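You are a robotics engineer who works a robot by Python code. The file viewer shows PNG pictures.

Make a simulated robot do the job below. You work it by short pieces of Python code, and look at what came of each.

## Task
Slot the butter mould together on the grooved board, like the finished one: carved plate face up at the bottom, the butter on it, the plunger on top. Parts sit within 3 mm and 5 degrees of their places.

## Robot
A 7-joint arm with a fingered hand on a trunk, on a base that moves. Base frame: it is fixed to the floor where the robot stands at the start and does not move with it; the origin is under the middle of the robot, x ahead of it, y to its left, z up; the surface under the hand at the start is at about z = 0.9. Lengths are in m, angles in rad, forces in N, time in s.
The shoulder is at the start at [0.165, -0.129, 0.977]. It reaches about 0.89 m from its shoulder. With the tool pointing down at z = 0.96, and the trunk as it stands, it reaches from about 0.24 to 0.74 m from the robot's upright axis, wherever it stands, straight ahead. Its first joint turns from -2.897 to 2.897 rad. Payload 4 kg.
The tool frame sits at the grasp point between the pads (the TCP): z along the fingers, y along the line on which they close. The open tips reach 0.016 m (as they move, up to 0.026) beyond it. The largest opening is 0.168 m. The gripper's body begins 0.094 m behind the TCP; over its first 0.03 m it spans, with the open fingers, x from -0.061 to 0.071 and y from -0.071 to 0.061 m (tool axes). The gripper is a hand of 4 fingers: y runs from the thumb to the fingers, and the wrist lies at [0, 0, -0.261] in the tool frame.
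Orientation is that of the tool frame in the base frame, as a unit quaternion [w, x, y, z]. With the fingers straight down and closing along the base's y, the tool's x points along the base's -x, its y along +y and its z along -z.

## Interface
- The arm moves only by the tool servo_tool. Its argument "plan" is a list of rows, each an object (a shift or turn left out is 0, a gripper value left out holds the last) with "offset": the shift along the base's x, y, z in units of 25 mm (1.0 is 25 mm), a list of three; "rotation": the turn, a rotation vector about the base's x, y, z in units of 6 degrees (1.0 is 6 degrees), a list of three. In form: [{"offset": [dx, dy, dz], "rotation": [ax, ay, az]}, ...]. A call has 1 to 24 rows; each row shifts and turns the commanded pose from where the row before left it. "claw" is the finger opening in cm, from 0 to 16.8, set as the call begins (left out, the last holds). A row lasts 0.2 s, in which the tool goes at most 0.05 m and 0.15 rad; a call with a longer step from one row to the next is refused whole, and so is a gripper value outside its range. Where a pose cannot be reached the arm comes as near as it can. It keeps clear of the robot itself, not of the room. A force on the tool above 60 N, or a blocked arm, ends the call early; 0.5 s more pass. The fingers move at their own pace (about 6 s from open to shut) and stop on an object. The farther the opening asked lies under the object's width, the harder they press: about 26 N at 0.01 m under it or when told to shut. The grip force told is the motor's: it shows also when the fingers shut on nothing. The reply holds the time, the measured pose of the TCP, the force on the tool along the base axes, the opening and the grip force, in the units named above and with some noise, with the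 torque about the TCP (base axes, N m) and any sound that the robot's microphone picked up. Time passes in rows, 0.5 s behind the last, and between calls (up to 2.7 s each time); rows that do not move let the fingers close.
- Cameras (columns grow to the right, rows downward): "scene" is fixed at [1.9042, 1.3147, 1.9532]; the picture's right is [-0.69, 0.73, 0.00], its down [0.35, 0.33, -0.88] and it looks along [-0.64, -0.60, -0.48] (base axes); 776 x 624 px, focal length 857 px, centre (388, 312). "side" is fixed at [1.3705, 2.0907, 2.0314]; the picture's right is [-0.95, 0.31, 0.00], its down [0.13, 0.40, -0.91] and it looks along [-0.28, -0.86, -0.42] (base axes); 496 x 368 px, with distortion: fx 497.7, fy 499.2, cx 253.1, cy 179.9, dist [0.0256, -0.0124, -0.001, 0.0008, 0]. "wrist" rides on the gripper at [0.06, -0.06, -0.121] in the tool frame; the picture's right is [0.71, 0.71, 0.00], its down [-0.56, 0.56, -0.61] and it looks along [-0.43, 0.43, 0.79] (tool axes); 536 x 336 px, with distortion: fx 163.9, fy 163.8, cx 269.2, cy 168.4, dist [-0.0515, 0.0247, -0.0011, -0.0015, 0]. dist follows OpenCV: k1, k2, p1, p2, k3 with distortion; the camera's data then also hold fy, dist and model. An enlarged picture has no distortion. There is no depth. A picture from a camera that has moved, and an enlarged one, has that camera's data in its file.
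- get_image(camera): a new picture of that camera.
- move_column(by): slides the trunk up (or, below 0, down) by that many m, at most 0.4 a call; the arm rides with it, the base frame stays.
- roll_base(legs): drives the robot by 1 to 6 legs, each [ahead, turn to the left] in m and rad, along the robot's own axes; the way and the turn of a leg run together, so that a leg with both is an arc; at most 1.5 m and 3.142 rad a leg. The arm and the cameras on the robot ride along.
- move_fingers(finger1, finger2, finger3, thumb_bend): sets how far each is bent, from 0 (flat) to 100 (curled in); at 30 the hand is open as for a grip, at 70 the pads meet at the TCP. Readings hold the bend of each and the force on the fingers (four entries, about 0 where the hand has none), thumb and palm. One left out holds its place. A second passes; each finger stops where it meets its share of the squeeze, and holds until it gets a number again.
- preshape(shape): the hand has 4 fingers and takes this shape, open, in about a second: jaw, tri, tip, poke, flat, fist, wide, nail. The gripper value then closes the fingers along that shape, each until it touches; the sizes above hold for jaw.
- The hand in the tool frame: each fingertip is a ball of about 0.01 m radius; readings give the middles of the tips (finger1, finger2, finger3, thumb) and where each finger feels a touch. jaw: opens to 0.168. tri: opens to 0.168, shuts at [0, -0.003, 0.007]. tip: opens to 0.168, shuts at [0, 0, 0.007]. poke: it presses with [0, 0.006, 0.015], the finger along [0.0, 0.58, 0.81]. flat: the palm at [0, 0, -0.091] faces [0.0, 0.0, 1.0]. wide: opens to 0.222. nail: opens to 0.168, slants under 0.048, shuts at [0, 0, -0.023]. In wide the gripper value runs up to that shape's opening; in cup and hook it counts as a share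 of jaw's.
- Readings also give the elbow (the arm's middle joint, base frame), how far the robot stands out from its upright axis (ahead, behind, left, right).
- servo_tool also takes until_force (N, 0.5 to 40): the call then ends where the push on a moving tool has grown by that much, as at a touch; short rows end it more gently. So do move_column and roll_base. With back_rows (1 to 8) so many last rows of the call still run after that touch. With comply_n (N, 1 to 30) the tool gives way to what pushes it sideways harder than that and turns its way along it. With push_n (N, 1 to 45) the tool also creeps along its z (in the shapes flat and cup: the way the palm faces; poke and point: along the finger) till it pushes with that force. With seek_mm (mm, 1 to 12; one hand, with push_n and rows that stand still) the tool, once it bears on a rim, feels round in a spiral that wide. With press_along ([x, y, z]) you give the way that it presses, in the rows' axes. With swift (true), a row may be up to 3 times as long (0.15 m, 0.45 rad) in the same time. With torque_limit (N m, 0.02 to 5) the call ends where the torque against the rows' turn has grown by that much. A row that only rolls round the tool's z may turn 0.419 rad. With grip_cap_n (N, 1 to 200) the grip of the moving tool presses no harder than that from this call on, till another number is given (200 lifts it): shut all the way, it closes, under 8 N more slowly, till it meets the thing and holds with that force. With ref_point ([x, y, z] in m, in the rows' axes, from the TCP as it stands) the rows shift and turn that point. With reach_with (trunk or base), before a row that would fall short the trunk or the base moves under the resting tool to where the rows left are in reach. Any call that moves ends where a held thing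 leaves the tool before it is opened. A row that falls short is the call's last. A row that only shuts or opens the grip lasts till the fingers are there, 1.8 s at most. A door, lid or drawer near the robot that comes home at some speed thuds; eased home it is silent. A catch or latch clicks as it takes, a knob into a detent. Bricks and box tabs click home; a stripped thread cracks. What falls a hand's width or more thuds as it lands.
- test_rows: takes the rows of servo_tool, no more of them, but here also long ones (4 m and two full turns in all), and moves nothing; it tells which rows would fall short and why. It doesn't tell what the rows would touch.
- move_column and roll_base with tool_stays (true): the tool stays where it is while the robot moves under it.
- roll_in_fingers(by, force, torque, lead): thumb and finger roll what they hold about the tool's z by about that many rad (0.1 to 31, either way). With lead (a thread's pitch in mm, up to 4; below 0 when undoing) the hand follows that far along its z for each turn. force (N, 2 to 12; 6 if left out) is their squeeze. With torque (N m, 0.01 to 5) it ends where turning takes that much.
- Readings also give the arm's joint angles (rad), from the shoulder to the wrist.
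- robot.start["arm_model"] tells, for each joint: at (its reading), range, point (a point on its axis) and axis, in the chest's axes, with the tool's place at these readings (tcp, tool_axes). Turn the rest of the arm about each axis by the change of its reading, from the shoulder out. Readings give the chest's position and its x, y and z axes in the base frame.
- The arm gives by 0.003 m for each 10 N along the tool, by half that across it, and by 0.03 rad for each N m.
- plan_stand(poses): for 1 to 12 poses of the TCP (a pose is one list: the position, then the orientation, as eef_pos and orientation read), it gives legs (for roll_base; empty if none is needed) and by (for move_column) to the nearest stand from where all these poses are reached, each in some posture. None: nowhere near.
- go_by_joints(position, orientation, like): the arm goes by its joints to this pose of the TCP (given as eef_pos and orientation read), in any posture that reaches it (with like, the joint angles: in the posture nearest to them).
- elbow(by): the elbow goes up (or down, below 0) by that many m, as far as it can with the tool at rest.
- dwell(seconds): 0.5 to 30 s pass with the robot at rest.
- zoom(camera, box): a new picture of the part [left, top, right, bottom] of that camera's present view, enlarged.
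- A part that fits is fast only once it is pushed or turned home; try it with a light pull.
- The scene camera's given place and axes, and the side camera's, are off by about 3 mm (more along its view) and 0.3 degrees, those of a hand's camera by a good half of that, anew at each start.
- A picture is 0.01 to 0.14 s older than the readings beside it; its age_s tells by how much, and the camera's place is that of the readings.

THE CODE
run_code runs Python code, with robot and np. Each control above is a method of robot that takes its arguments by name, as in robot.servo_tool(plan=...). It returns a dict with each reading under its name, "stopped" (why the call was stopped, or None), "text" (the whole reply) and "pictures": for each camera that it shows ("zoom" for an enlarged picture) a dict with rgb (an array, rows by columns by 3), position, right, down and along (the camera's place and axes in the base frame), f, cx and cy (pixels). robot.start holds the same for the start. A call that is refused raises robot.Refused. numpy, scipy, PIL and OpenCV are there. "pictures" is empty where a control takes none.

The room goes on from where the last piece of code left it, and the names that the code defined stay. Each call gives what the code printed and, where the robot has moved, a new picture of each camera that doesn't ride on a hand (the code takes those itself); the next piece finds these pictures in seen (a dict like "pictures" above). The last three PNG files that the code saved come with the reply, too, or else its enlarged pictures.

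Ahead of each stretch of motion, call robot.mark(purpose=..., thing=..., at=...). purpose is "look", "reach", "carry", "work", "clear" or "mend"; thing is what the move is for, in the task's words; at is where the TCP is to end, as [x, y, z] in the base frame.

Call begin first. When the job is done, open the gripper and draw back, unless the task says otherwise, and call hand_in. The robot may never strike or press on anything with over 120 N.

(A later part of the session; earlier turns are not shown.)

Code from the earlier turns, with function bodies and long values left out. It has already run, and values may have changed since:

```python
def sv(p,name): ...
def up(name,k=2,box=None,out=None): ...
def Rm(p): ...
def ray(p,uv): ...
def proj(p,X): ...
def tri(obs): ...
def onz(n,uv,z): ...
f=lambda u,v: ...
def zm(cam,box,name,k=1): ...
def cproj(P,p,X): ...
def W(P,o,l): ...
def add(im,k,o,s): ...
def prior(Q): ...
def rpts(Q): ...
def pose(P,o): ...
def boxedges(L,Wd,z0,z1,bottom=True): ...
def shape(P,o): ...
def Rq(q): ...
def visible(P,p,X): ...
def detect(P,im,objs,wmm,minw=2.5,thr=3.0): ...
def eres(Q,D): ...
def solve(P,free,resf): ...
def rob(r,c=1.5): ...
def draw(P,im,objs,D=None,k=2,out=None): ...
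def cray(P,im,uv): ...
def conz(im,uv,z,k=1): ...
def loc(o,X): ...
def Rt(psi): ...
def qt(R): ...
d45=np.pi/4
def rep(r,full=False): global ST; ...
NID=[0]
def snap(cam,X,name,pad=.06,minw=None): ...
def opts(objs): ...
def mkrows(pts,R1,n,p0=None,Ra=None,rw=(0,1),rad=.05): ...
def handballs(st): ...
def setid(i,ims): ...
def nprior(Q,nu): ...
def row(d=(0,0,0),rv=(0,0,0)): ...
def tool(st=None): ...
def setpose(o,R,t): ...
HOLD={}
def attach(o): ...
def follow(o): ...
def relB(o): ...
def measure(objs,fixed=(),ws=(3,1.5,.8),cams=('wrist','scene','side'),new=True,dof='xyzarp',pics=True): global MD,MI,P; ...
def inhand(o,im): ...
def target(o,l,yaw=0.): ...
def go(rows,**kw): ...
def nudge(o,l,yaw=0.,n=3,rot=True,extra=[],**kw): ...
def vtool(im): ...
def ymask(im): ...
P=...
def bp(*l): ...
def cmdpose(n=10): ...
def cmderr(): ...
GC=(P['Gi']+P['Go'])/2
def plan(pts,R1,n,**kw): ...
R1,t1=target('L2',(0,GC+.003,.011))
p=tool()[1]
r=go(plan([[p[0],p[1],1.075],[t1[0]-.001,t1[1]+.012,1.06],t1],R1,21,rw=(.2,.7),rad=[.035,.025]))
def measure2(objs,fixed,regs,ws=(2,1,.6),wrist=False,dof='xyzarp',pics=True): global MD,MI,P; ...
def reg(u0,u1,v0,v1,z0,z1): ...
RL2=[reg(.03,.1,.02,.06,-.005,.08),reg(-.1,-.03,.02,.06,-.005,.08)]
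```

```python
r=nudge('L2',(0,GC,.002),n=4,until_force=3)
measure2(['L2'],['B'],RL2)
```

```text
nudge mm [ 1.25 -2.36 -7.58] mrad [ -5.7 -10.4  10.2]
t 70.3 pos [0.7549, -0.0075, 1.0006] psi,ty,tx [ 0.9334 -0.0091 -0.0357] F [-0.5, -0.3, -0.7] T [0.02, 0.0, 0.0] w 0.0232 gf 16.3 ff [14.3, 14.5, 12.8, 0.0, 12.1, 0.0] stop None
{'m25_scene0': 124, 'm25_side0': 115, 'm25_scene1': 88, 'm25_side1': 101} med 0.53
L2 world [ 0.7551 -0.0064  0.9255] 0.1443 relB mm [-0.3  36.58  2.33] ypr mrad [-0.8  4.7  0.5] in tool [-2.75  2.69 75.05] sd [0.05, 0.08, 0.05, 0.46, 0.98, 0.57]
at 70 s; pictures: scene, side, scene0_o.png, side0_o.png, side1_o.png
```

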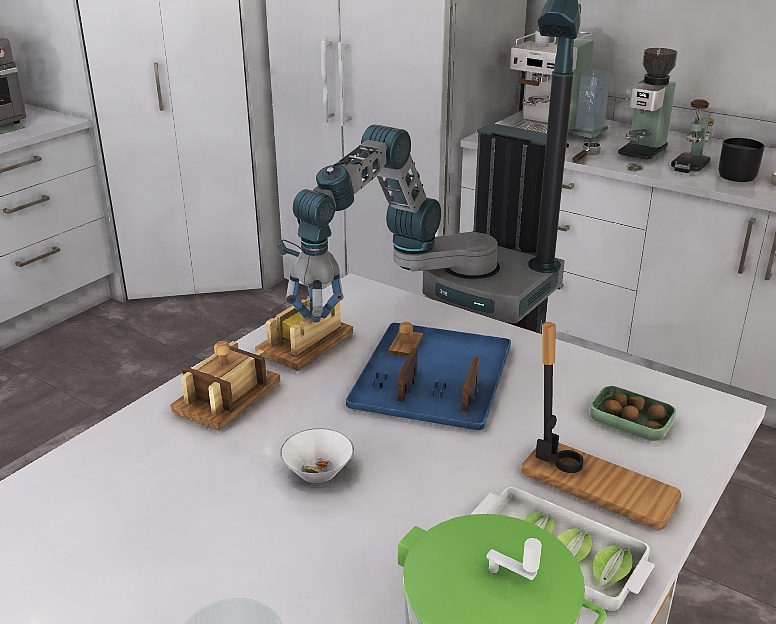

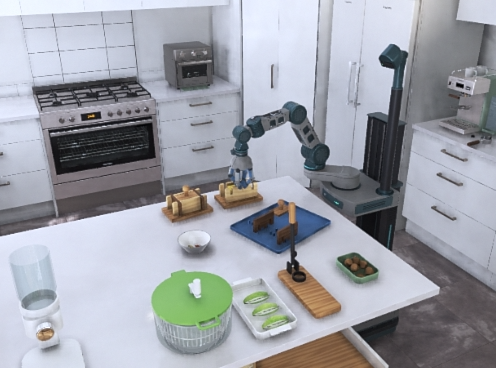

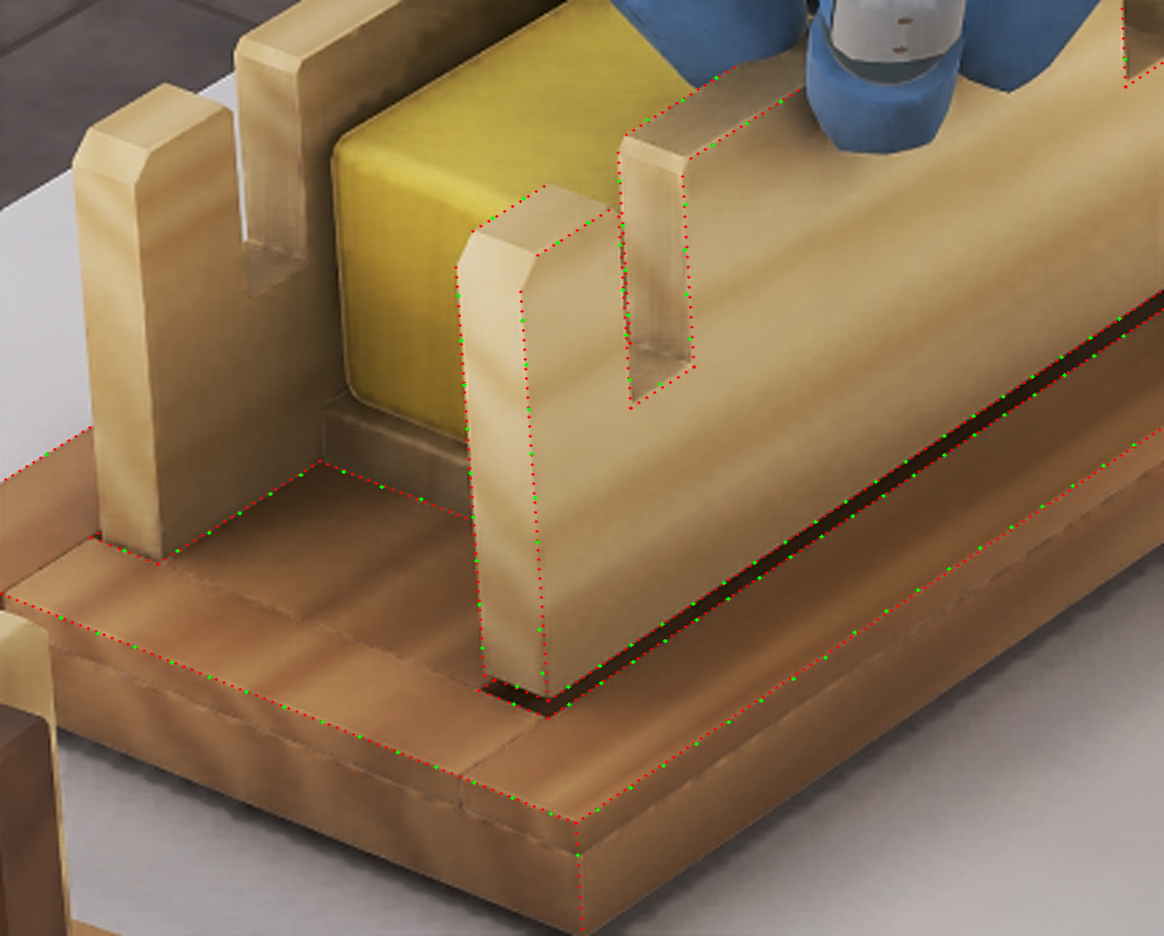

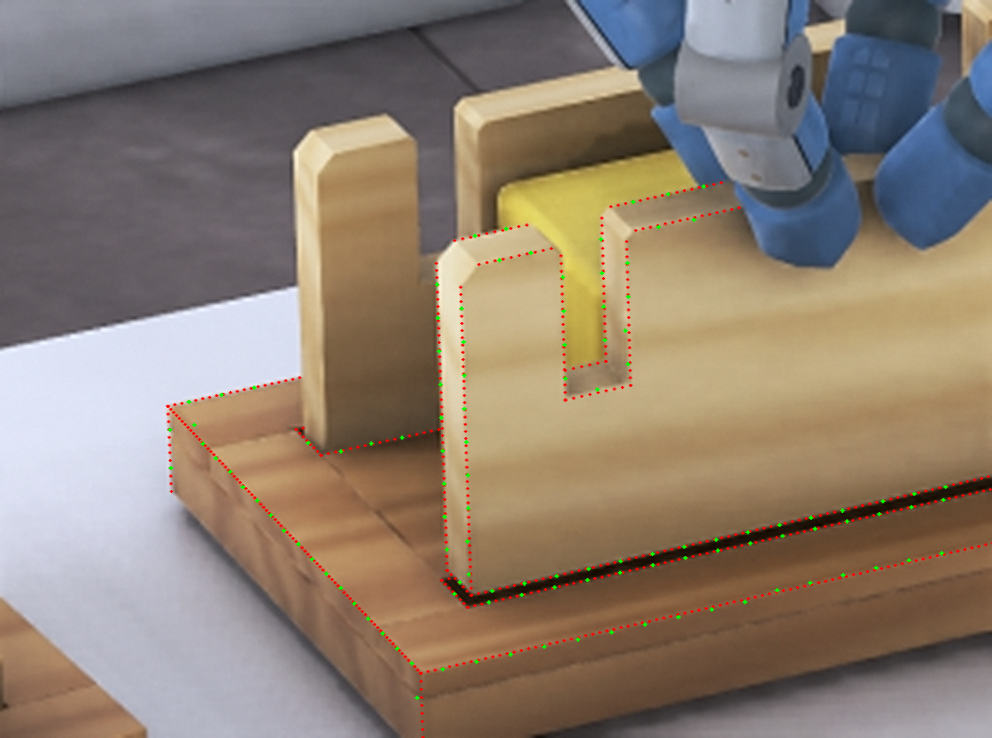

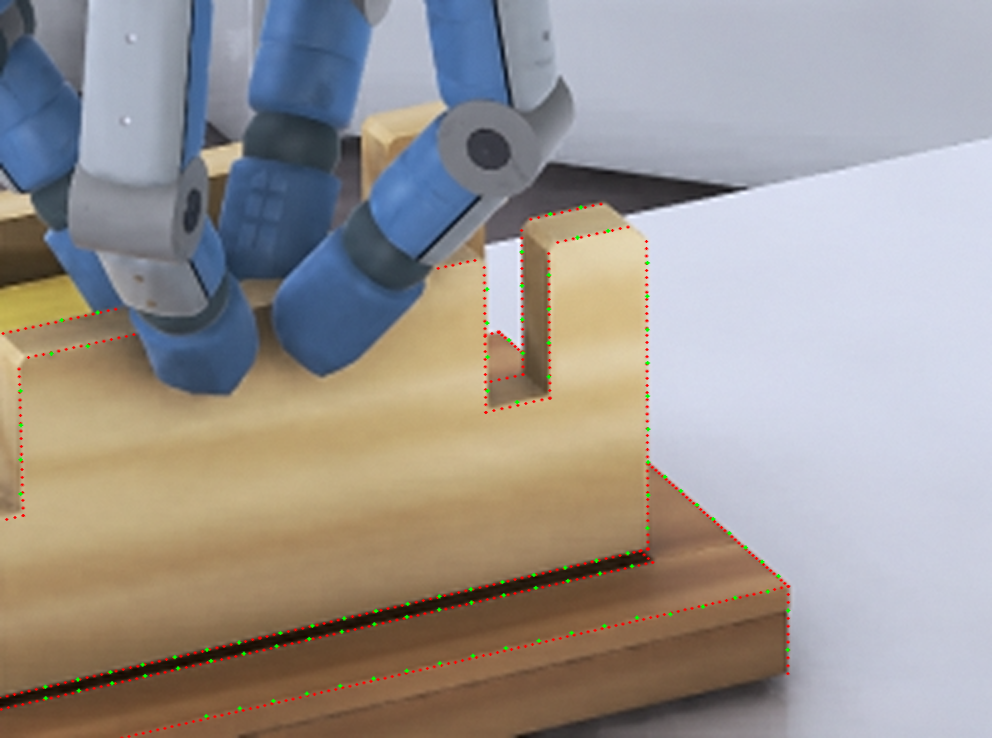

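```python
r=nudge('L2',(-.0001,GC-.0001,.0014),n=1,rot=False,extra=[row((0,0,-.0008))]*9,until_force=2.5);print(r['touch'])
measure2(['L2'],['B'],RL2)
```

```text
nudge mm [ 0.16  0.29 -0.93] mrad [ 0. -0.  0.]
t 72.9 pos [0.755, -0.0066, 0.9944] psi,ty,tx [ 0.9379 -0.01   -0.033 ] F [0.2, -1.1, 0.4] T [0.01, -0.02, -0.03] w 0.0239 gf 16.1 ff [13.8, 14.5, 13.4, 0.1, 12.9, 0.0] stop None
[[0.0139, 0.0041, 0.007], [0.005, 0.0133, 0.0061], [-0.0125, -0.0045, 0.006], [-0.0042, -0.0131, 0.0071]]
{'m26_scene0': 104, 'm26_side0': 95, 'm26_scene1': 71, 'm26_side1': 81} med 0.71
L2 world [ 0.755  -0.0058  0.9183] 0.1451 relB mm [-0.27 37.2  -4.8 ] ypr mrad [-0.   5.4 -2.9] in tool [-2.26  2.59 76.  ] sd [0.07, 0.15, 0.08, 0.51, 2.34, 0.91]
at 73 s; pictures: scene, side, scene0_o.png, side0_o.png, side1_o.png
```

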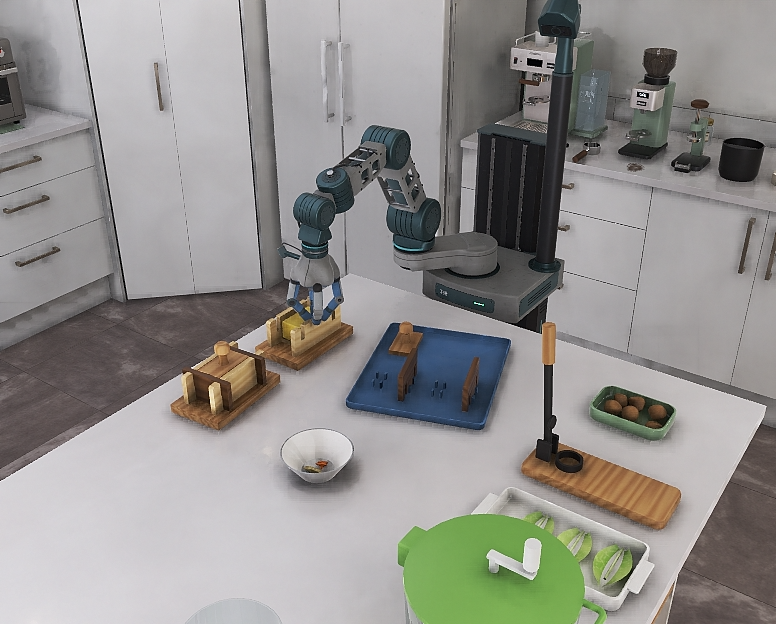

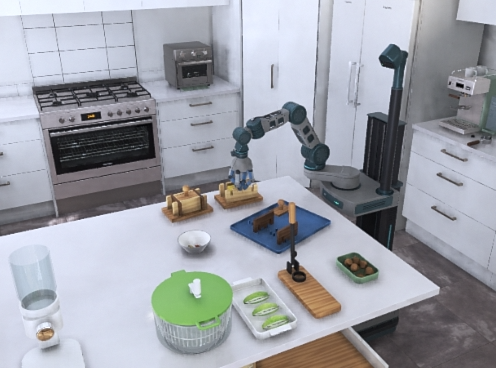

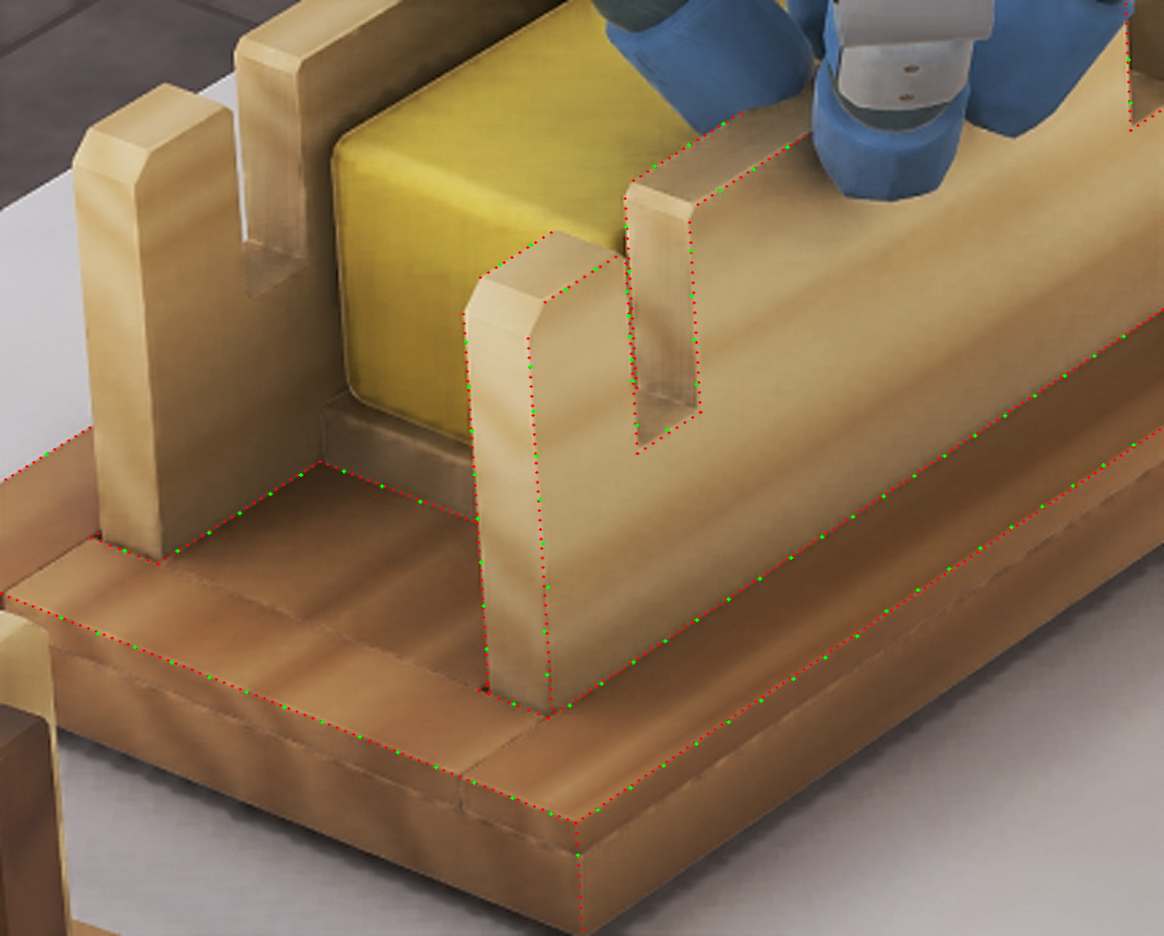

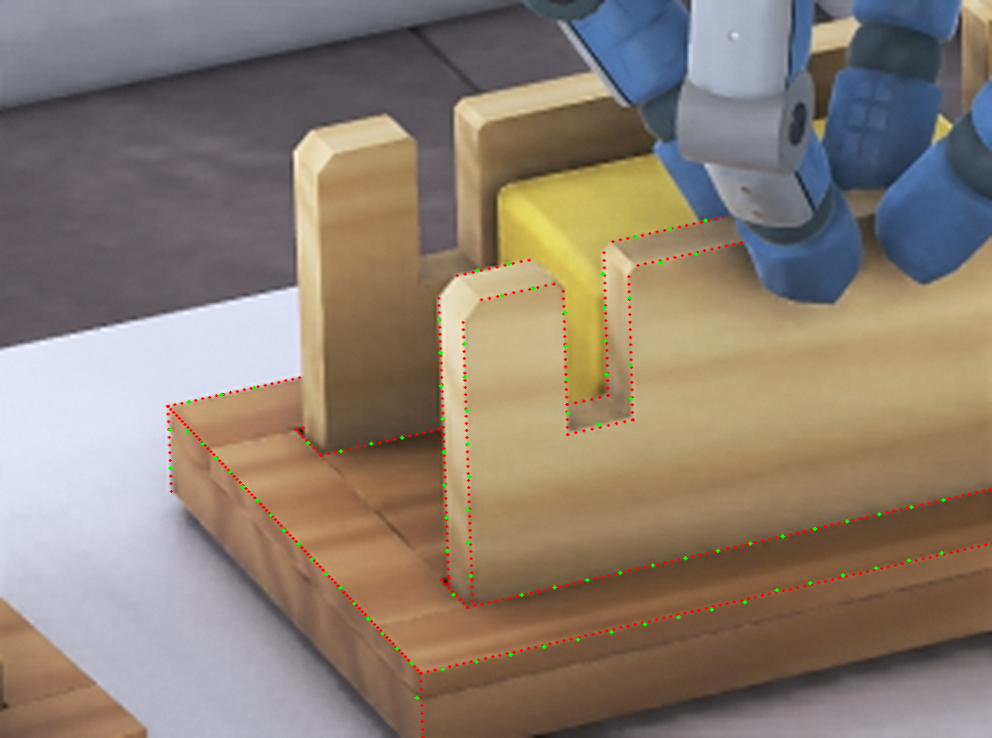

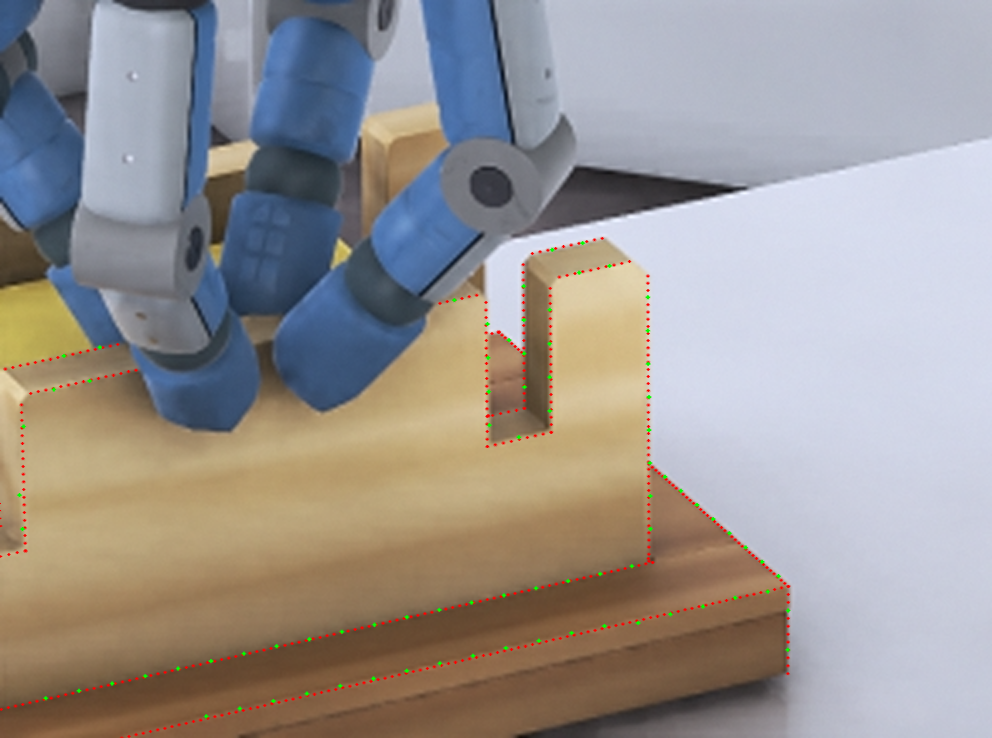

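```python
p=tool()[1]
robot.mark(purpose='clear',thing='second long side of the butter mould',at=[p[0],p[1],p[2]+.016])
r=rep(robot.servo_tool(plan=[row((0,0,z)) for z in (.0002,.0003,.0006,.0015,.004,.005,.005)],claw=3.4))
measure(['L2','L1','B'],cams=('scene','side'),ws=(2,1,.6),pics=False)
assert abs(P['L2r'])<.02
p=tool()[1];t1=np.array([P['D1x']-.0003,P['D1y']-.0003,P['zf']+P['DH']+.0042]);R1=Rt(P['D1a']+d45)
robot.mark(purpose='reach',thing='dark end of the butter mould',at=list(t1))
r=go(plan([[p[0],p[1]+.005,1.033],[t1[0],t1[1],1.03],t1],R1,15,rw=(0,.8),rad=[.02,.025]),claw=4.4)
print(t1,P['D1a']+d45,r['joint angles'])
measure(['D1'],dof='xya')
```

```text
t 75.3 pos [0.7566, -0.0053, 1.0089] psi,ty,tx [ 0.9333 -0.0126 -0.0339] F [0.2, 0.0, -0.4] T [0.02, 0.0, -0.03] w 0.035 gf 0.1 ff [0.0, 0.0, 0.1, 0.0, 0.1, 0.0] stop None
{'m27_scene': 196, 'm27_side': 192} med 0.49
L2 world [ 0.7554 -0.0053  0.9181] 0.148 relB mm [ 0.07 37.44 -5.05] ypr mrad [ 2.2 -1.1  2. ] in tool [-1.06  3.7  90.75] sd [0.08, 0.17, 0.1, 0.58, 2.82, 1.08]
L1 world [ 0.7658 -0.0789  0.918 ] 0.149 relB mm [ -0.37 -36.84  -5.16] ypr mrad [ 3.1 -0.9 -0.7] in tool [ 51.87 -48.34  93.48] sd [0.11, 0.21, 0.15, 1.18, 3.21, 1.88]
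B world [ 0.7608 -0.0424  0.9231] 0.1459 relB mm [0. 0. 0.] ypr mrad [0. 0. 0.] in tool [ 25.62 -22.79  87.03] sd [0.05, 0.04, 0.6]
max step 0.031 m 0.030 rad
t 78.8 pos [0.7342, 0.2638, 0.9747] psi,ty,tx [ 1.2626 -0.0048  0.0035] F [0.2, 0.2, 0.0] T [0.01, 0.01, 0.0] w 0.0449 gf 0.2 ff [0.1, 0.1, 0.1, 0.0, 0.0, 0.0] stop None
[0.7339033  0.26412111 0.97550798] 1.2569139824557145 [0.326, -0.834, 0.606, 1.279, 0.0, 1.253, -2.19]
{'m28_wrist': 16, 'm28_scene': 50, 'm28_side': 51} med 0.38
D1 world [0.734  0.2643 0.9061] 0.4698 relB mm [ 18.06 307.33 -17.06] ypr mrad [323.9   0.    0. ] in tool [-0.08  0.62 68.63] sd [0.05, 0.05, 0.68]
at 79 s; pictures: scene, side, wrist_o.png, scene_o.png, side_o.png
```

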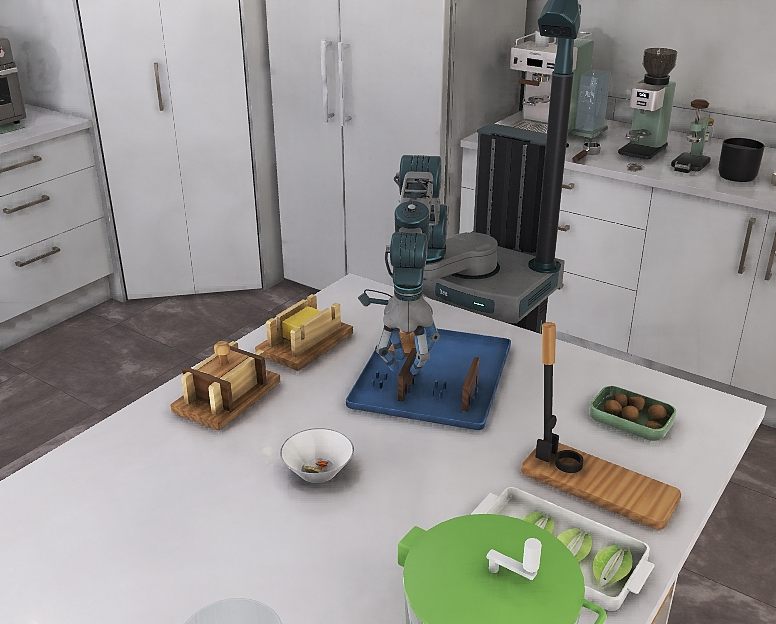

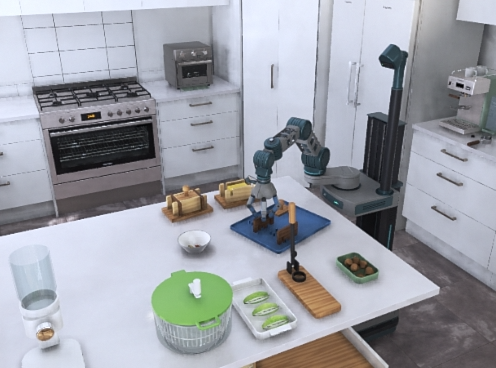

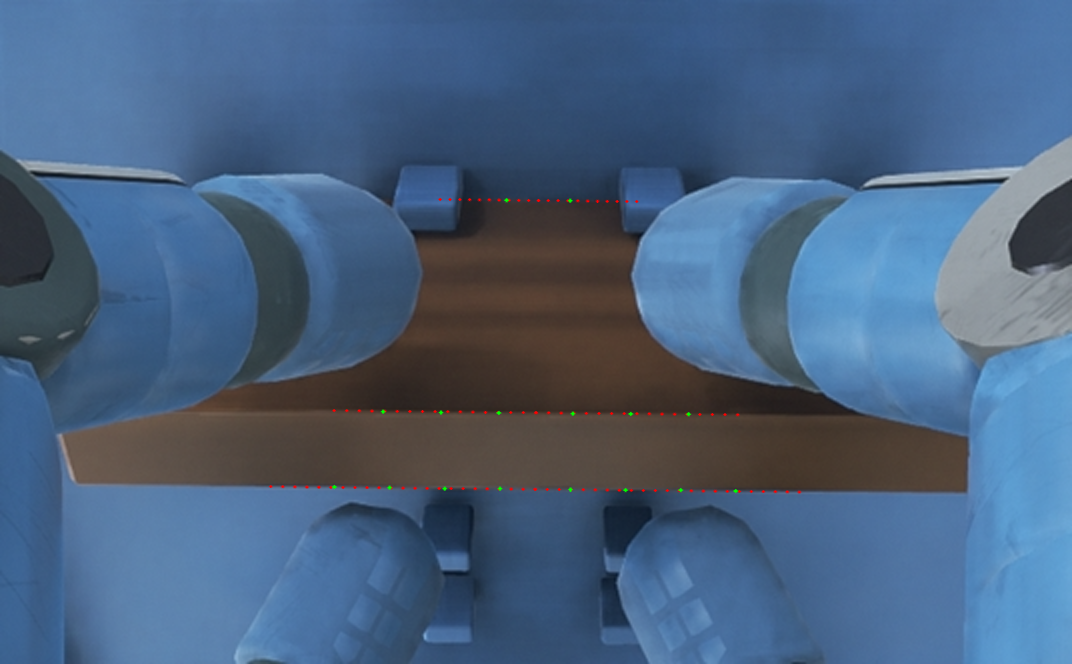

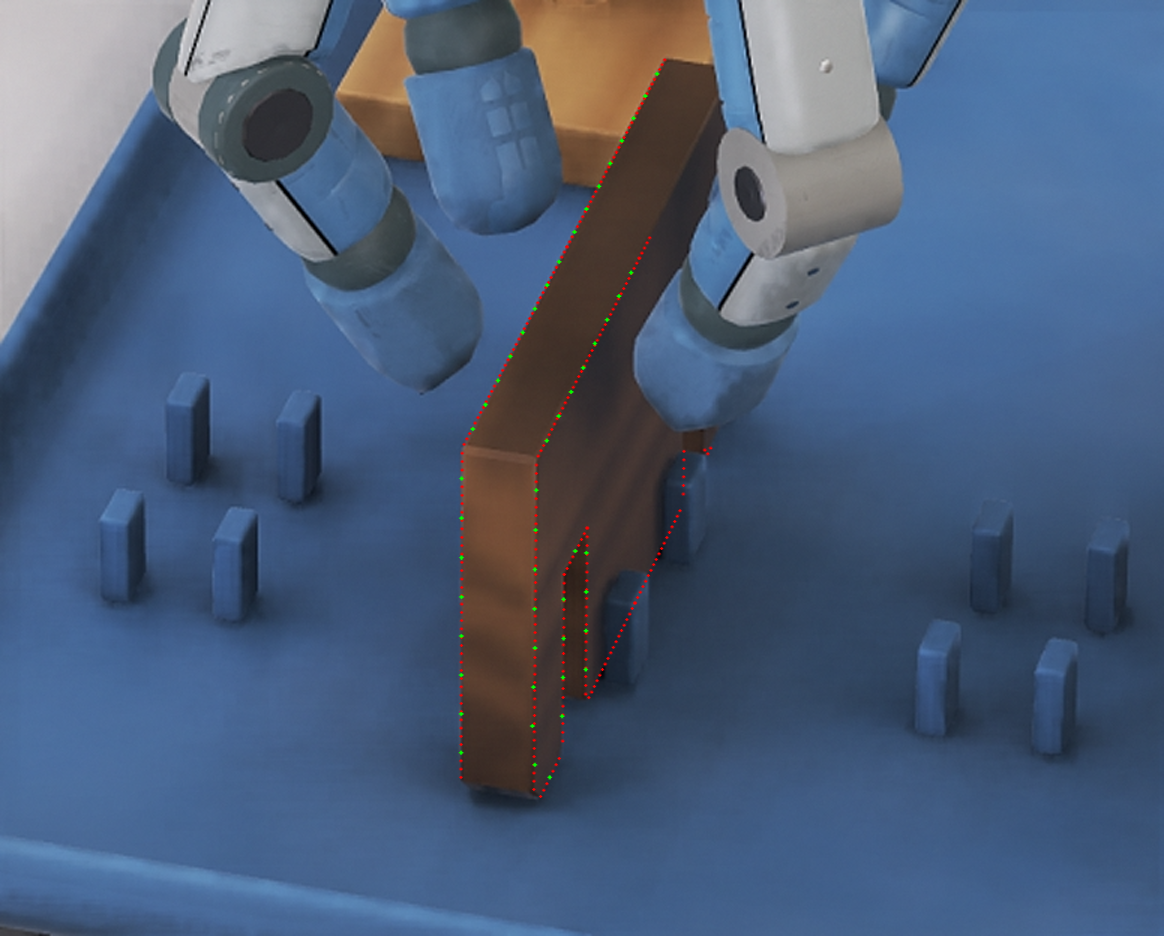

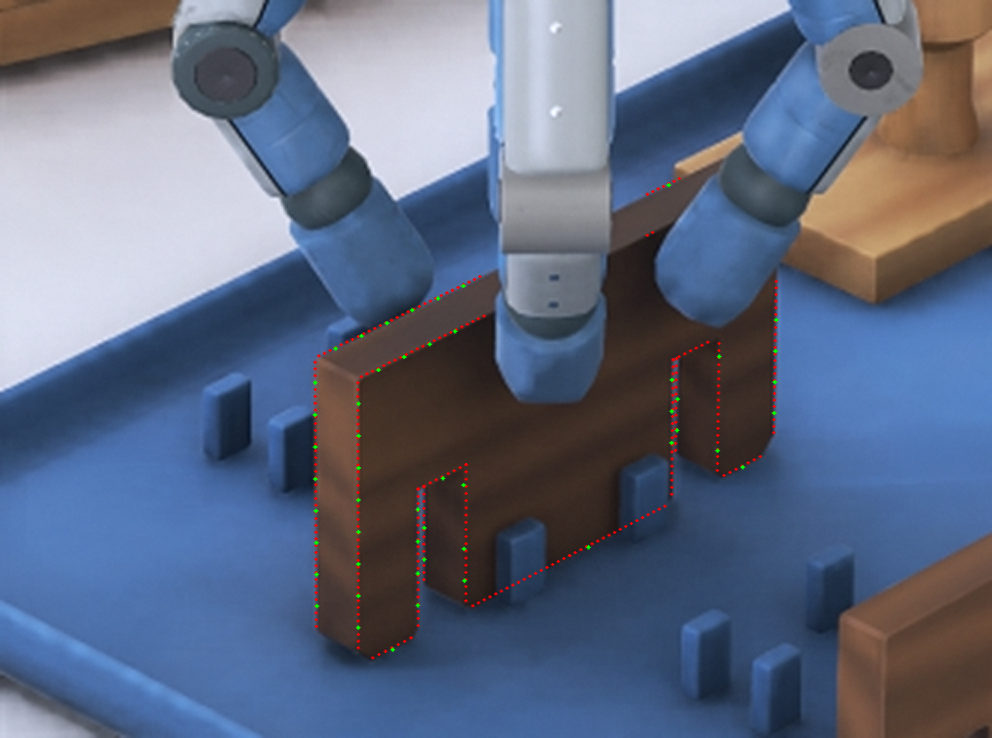

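```python
r=rep(robot.servo_tool(plan=[row((0,0,.0007))]+[row()]*5,claw=0.8,grip_cap_n=16));print(r['touch'])
assert np.array(r['finger forces'])[[0,1,2,4]].min()>8
measure(['D1'],pics=False);attach('D1')
assert HOLD['D1'][1][2]<.0712 and abs(P['D1r'])<.06
Rb,tb=pose(P,'B');SC=P['SC']
R1,t1=target('D1',(-SC-.0002,.0002,.072),-2*d45);p=tool()[1];print(t1)
robot.mark(purpose='carry',thing='dark end of the butter mould',at=list(target('D1',(-SC,0,0),-2*d45)[1]))
r=go(plan([[p[0],p[1],1.088],[t1[0],t1[1],1.088],t1],R1,24,rw=(.09,.94),rad=[.06,.015]))
follow('D1');measure(['D1'],['L1','L2'],ws=(4,2,.8))
```

```text
t 80.7 pos [0.7343, 0.2638, 0.9746] psi,ty,tx [ 1.2626 -0.0032  0.0024] F [0.1, -0.6, 0.9] T [0.01, 0.01, 0.0] w 0.0209 gf 15.6 ff [13.9, 13.3, 14.6, 0.0, 13.7, 0.0] stop None
[[0.0119, 0.0044, 0.0055], [0.004, 0.0141, 0.0067], [-0.0122, -0.0044, 0.0067], [-0.0049, -0.013, 0.0047]]
{'m29_wrist': 7, 'm29_scene': 38, 'm29_side': 54} med 0.34
D1 world [0.7348 0.2636 0.9069] 0.4648 relB mm [ 18.8  306.46 -16.27] ypr mrad [318.9  -8.7  -7.9] in tool [ 0.29 -0.41 67.75] sd [0.07, 0.1, 0.11, 0.77, 1.42, 1.84]
[ 0.70474497 -0.05064441  1.06287616]
max step 0.025 m 0.120 rad
t 85.8 pos [0.7055, -0.0514, 1.063] psi,ty,tx [-0.6283 -0.0107  0.007 ] F [0.1, -0.5, -1.0] T [0.04, 0.0, 0.0] w 0.0209 gf 15.8 ff [14.5, 13.9, 14.3, 0.0, 13.4, 0.0] stop None
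{'m30_wrist': 82, 'm30_scene': 199, 'm30_side': 188} med 0.39
D1 world [ 0.7077 -0.0492  0.9944] -1.4234 relB mm [-53.54   1.01  71.27] ypr mrad [-1569.3     1.6     5. ] in tool [-0.12  2.25 68.64] sd [0.07, 0.1, 0.08, 0.79, 1.82, 1.32]
at 86 s; pictures: scene, side, wrist_o.png, scene_o.png, side_o.png
```

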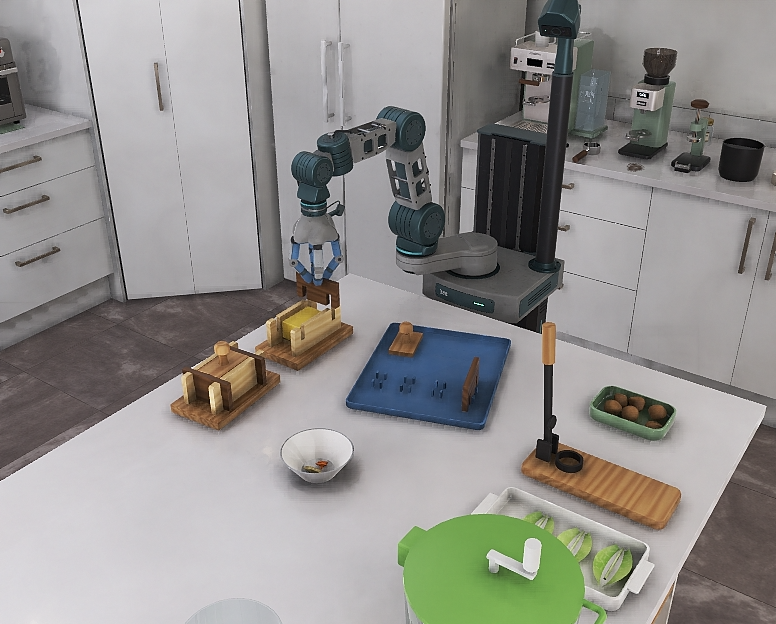

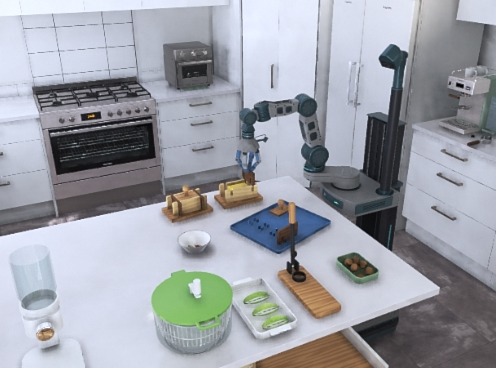

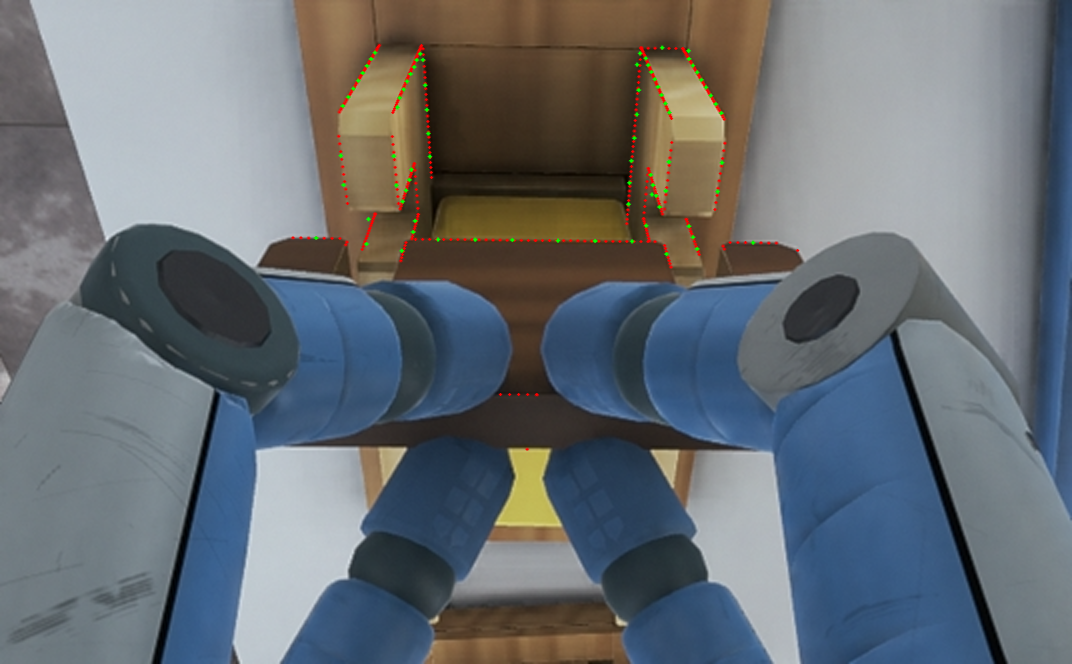

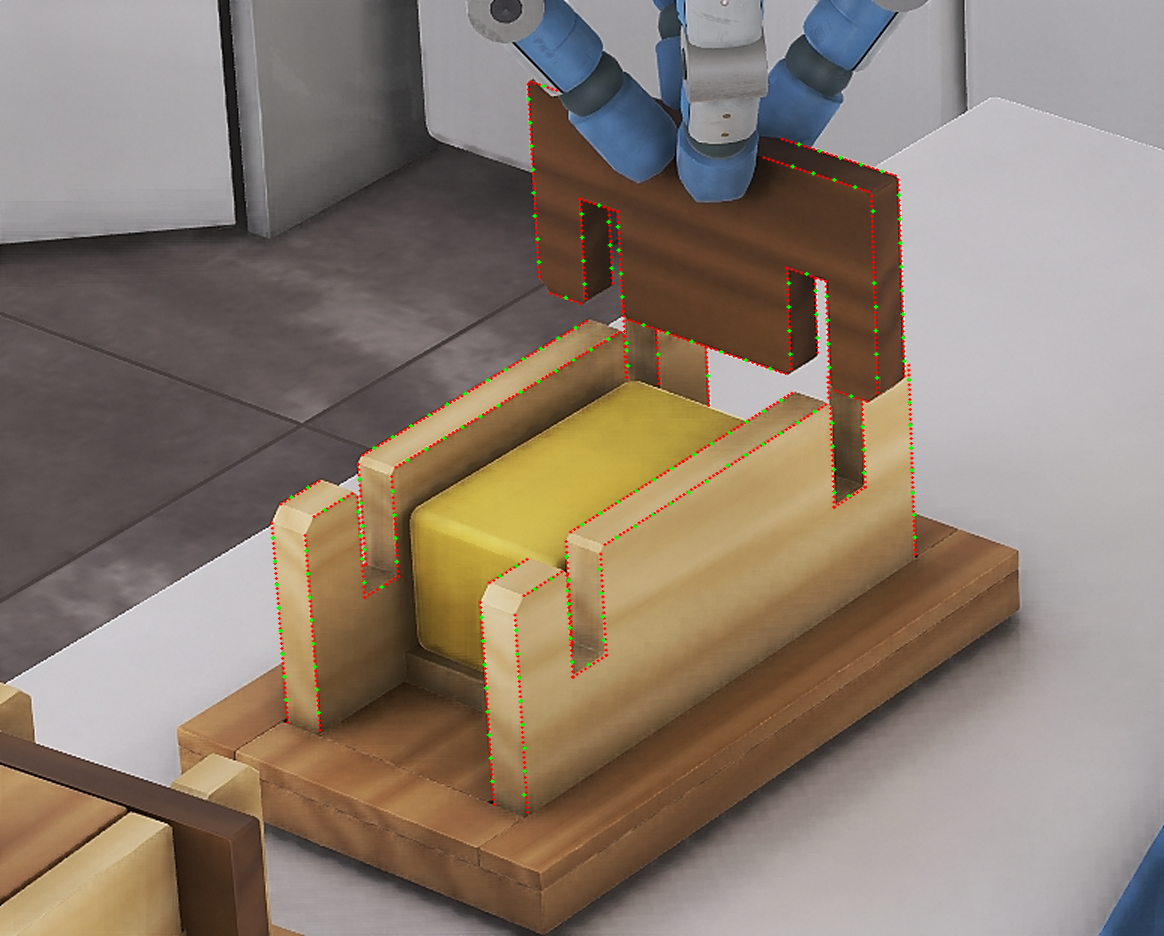

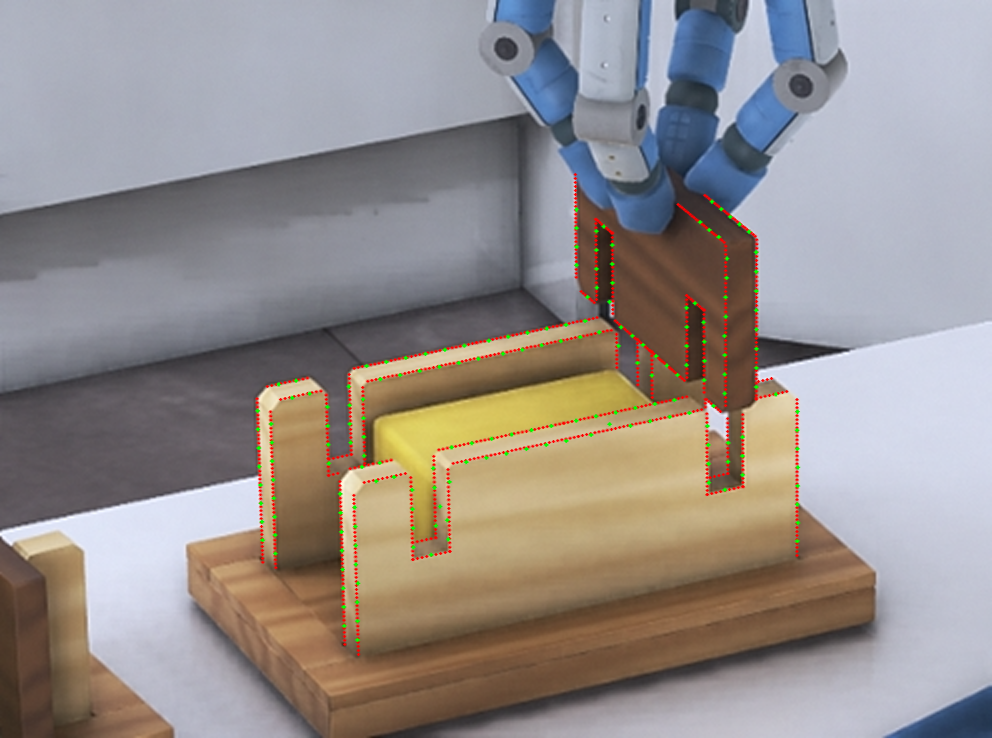

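```python
r=nudge('D1',(-SC-.0002,.0001,.068),-2*d45,n=3,rot=False,extra=[row((0,0,-z)) for z in (.0015,.002,.003,.004,.005,.005,.005,.004,.002)],until_force=3)
measure(['D1'],['L1','L2'],ws=(2,1,.6))
```

```text
nudge mm [-2.85 -1.34 -3.27] mrad [-0.  0. -0.]
t 88.7 pos [0.7015, -0.051, 1.029] psi,ty,tx [-0.6283 -0.0107  0.007 ] F [0.1, 0.7, -0.2] T [-0.03, 0.02, 0.0] w 0.0207 gf 15.8 ff [15.9, 15.0, 13.6, 0.0, 12.7, 0.1] stop None
{'m31_wrist': 57, 'm31_scene': 160, 'm31_side': 159} med 0.36
D1 world [ 0.7046 -0.0494  0.9598] -1.4252 relB mm [-56.57   1.18  36.69] ypr mrad [-1571.1     9.1    12.6] in tool [-1.3   2.27 69.21] sd [0.11, 0.14, 0.13, 1.05, 2.82, 1.91]
at 89 s; pictures: scene, side, wrist_o.png, scene_o.png, side_o.png
```

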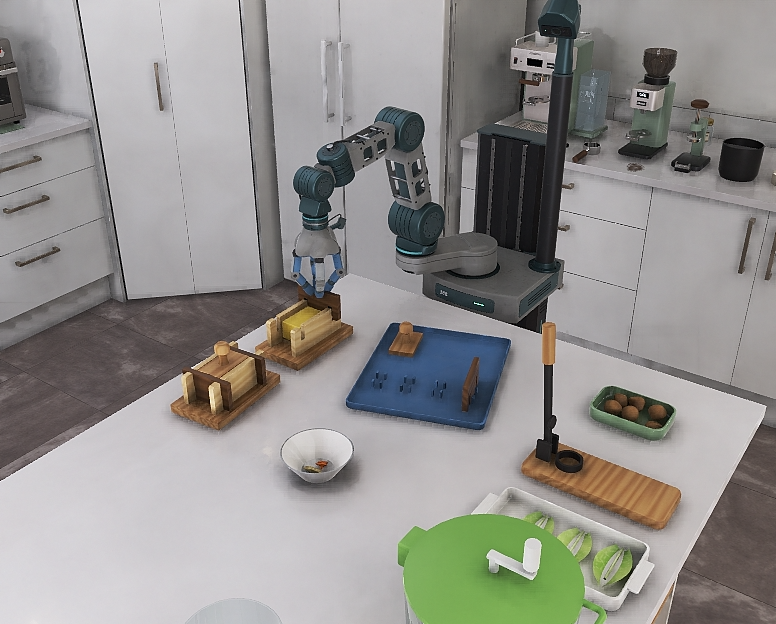

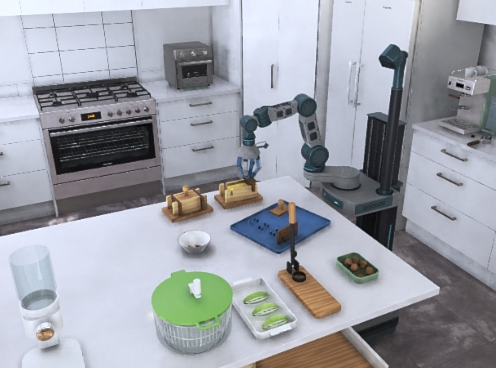

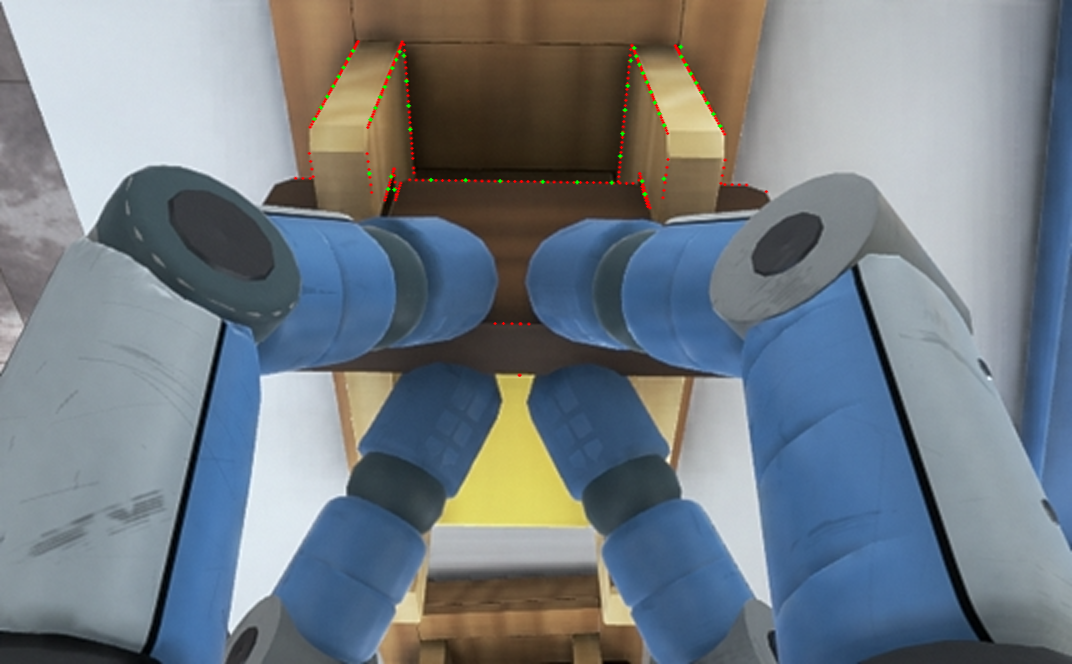

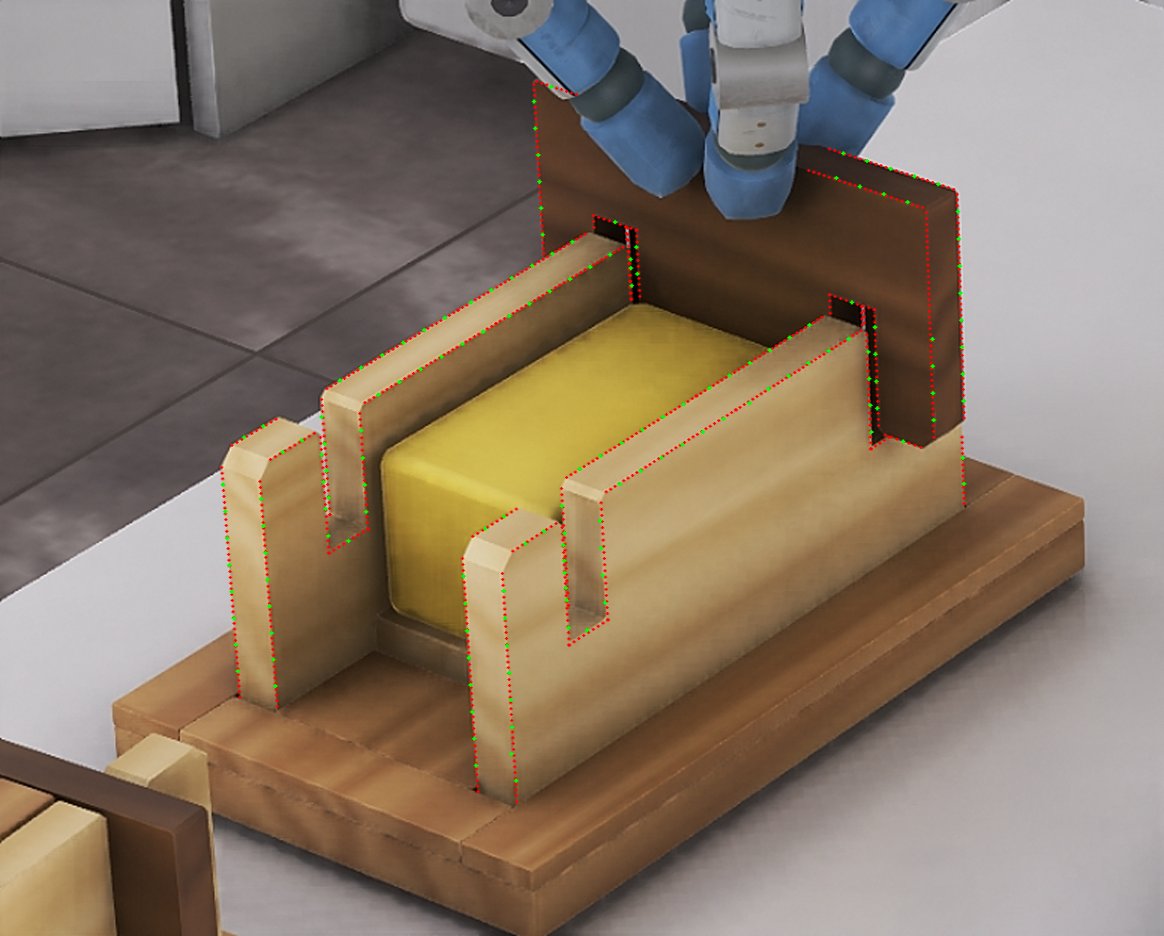

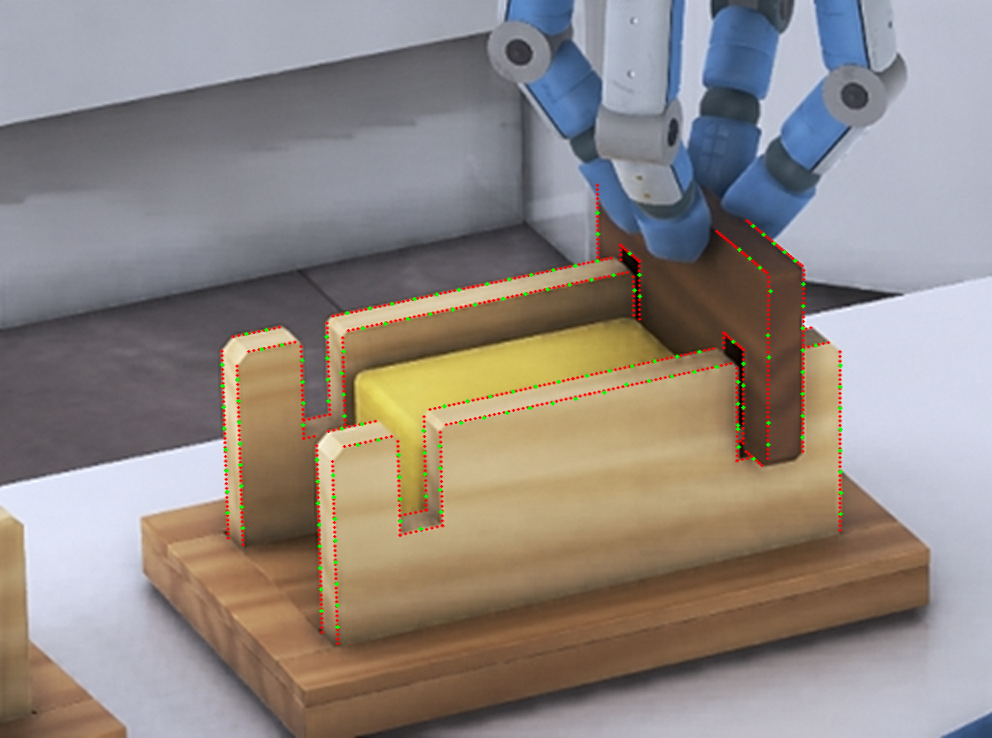

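```python
r=nudge('D1',(-SC-.0001,0.,.0352),-2*d45,n=2,rot=False,extra=[row((0,0,-z)) for z in (.001,.001,.001,.0015,.002,.003,.004,.004,.004,.003,.002,.002,.0015,.001,.001,.0008,.0007,.0006)],until_force=3);print(r['touch'])
measure(['D1','L1','L2','B'],ws=(2,1,.6))
```

```text
nudge mm [ 0.29 -1.15 -1.49] mrad [-0.  0.  0.]
t 93.5 pos [0.7046, -0.054, 0.994] psi,ty,tx [-0.6283 -0.012   0.0045] F [0.4, 0.2, 0.9] T [0.0, -0.02, -0.03] w 0.0207 gf 15.8 ff [16.0, 14.8, 15.2, 0.0, 13.1, 0.0] stop stopped in row 20: the force on the tool changed by as much as was asked; the commanded pose now lies on the row's line, as far along as the tool got
[[0.013, 0.0042, 0.0063], [0.0054, 0.0132, 0.0053], [-0.0127, -0.005, 0.0071], [-0.0049, -0.013, 0.0058]]
{'m32_wrist': 78, 'm32_scene': 242, 'm32_side': 231} med 0.41
D1 world [ 0.7087 -0.0444  0.9308] -1.4476 relB mm [-51.68   5.85   7.64] ypr mrad [-1595.4    14.1   -27. ] in tool [ 2.74  9.51 63.32] sd [0.28, 0.32, 0.23, 2.93, 4.7, 4.8]
L1 world [ 0.7657 -0.0791  0.9178] 0.1511 relB mm [ -0.47 -36.83  -5.29] ypr mrad [ 3.3 -2.6  1.5] in tool [-63.61  14.79  76.77] sd [0.12, 0.12, 0.08, 1.23, 2.25, 1.31]
L2 world [ 0.755  -0.0058  0.9179] 0.1493 relB mm [-0.26 37.22 -5.18] ypr mrad [ 1.4 -1.3  1.8] in tool [-11.89  67.77  76.87] sd [0.09, 0.15, 0.09, 0.63, 2.38, 0.93]
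B world [ 0.7607 -0.0426  0.9231] 0.1478 relB mm [0. 0. 0.] ypr mrad [0. 0. 0.] in tool [-38.18  41.46  71.59] sd [0.04, 0.04, 0.57]
at 94 s; pictures: scene, side, wrist_o.png, scene_o.png, side_o.png
```

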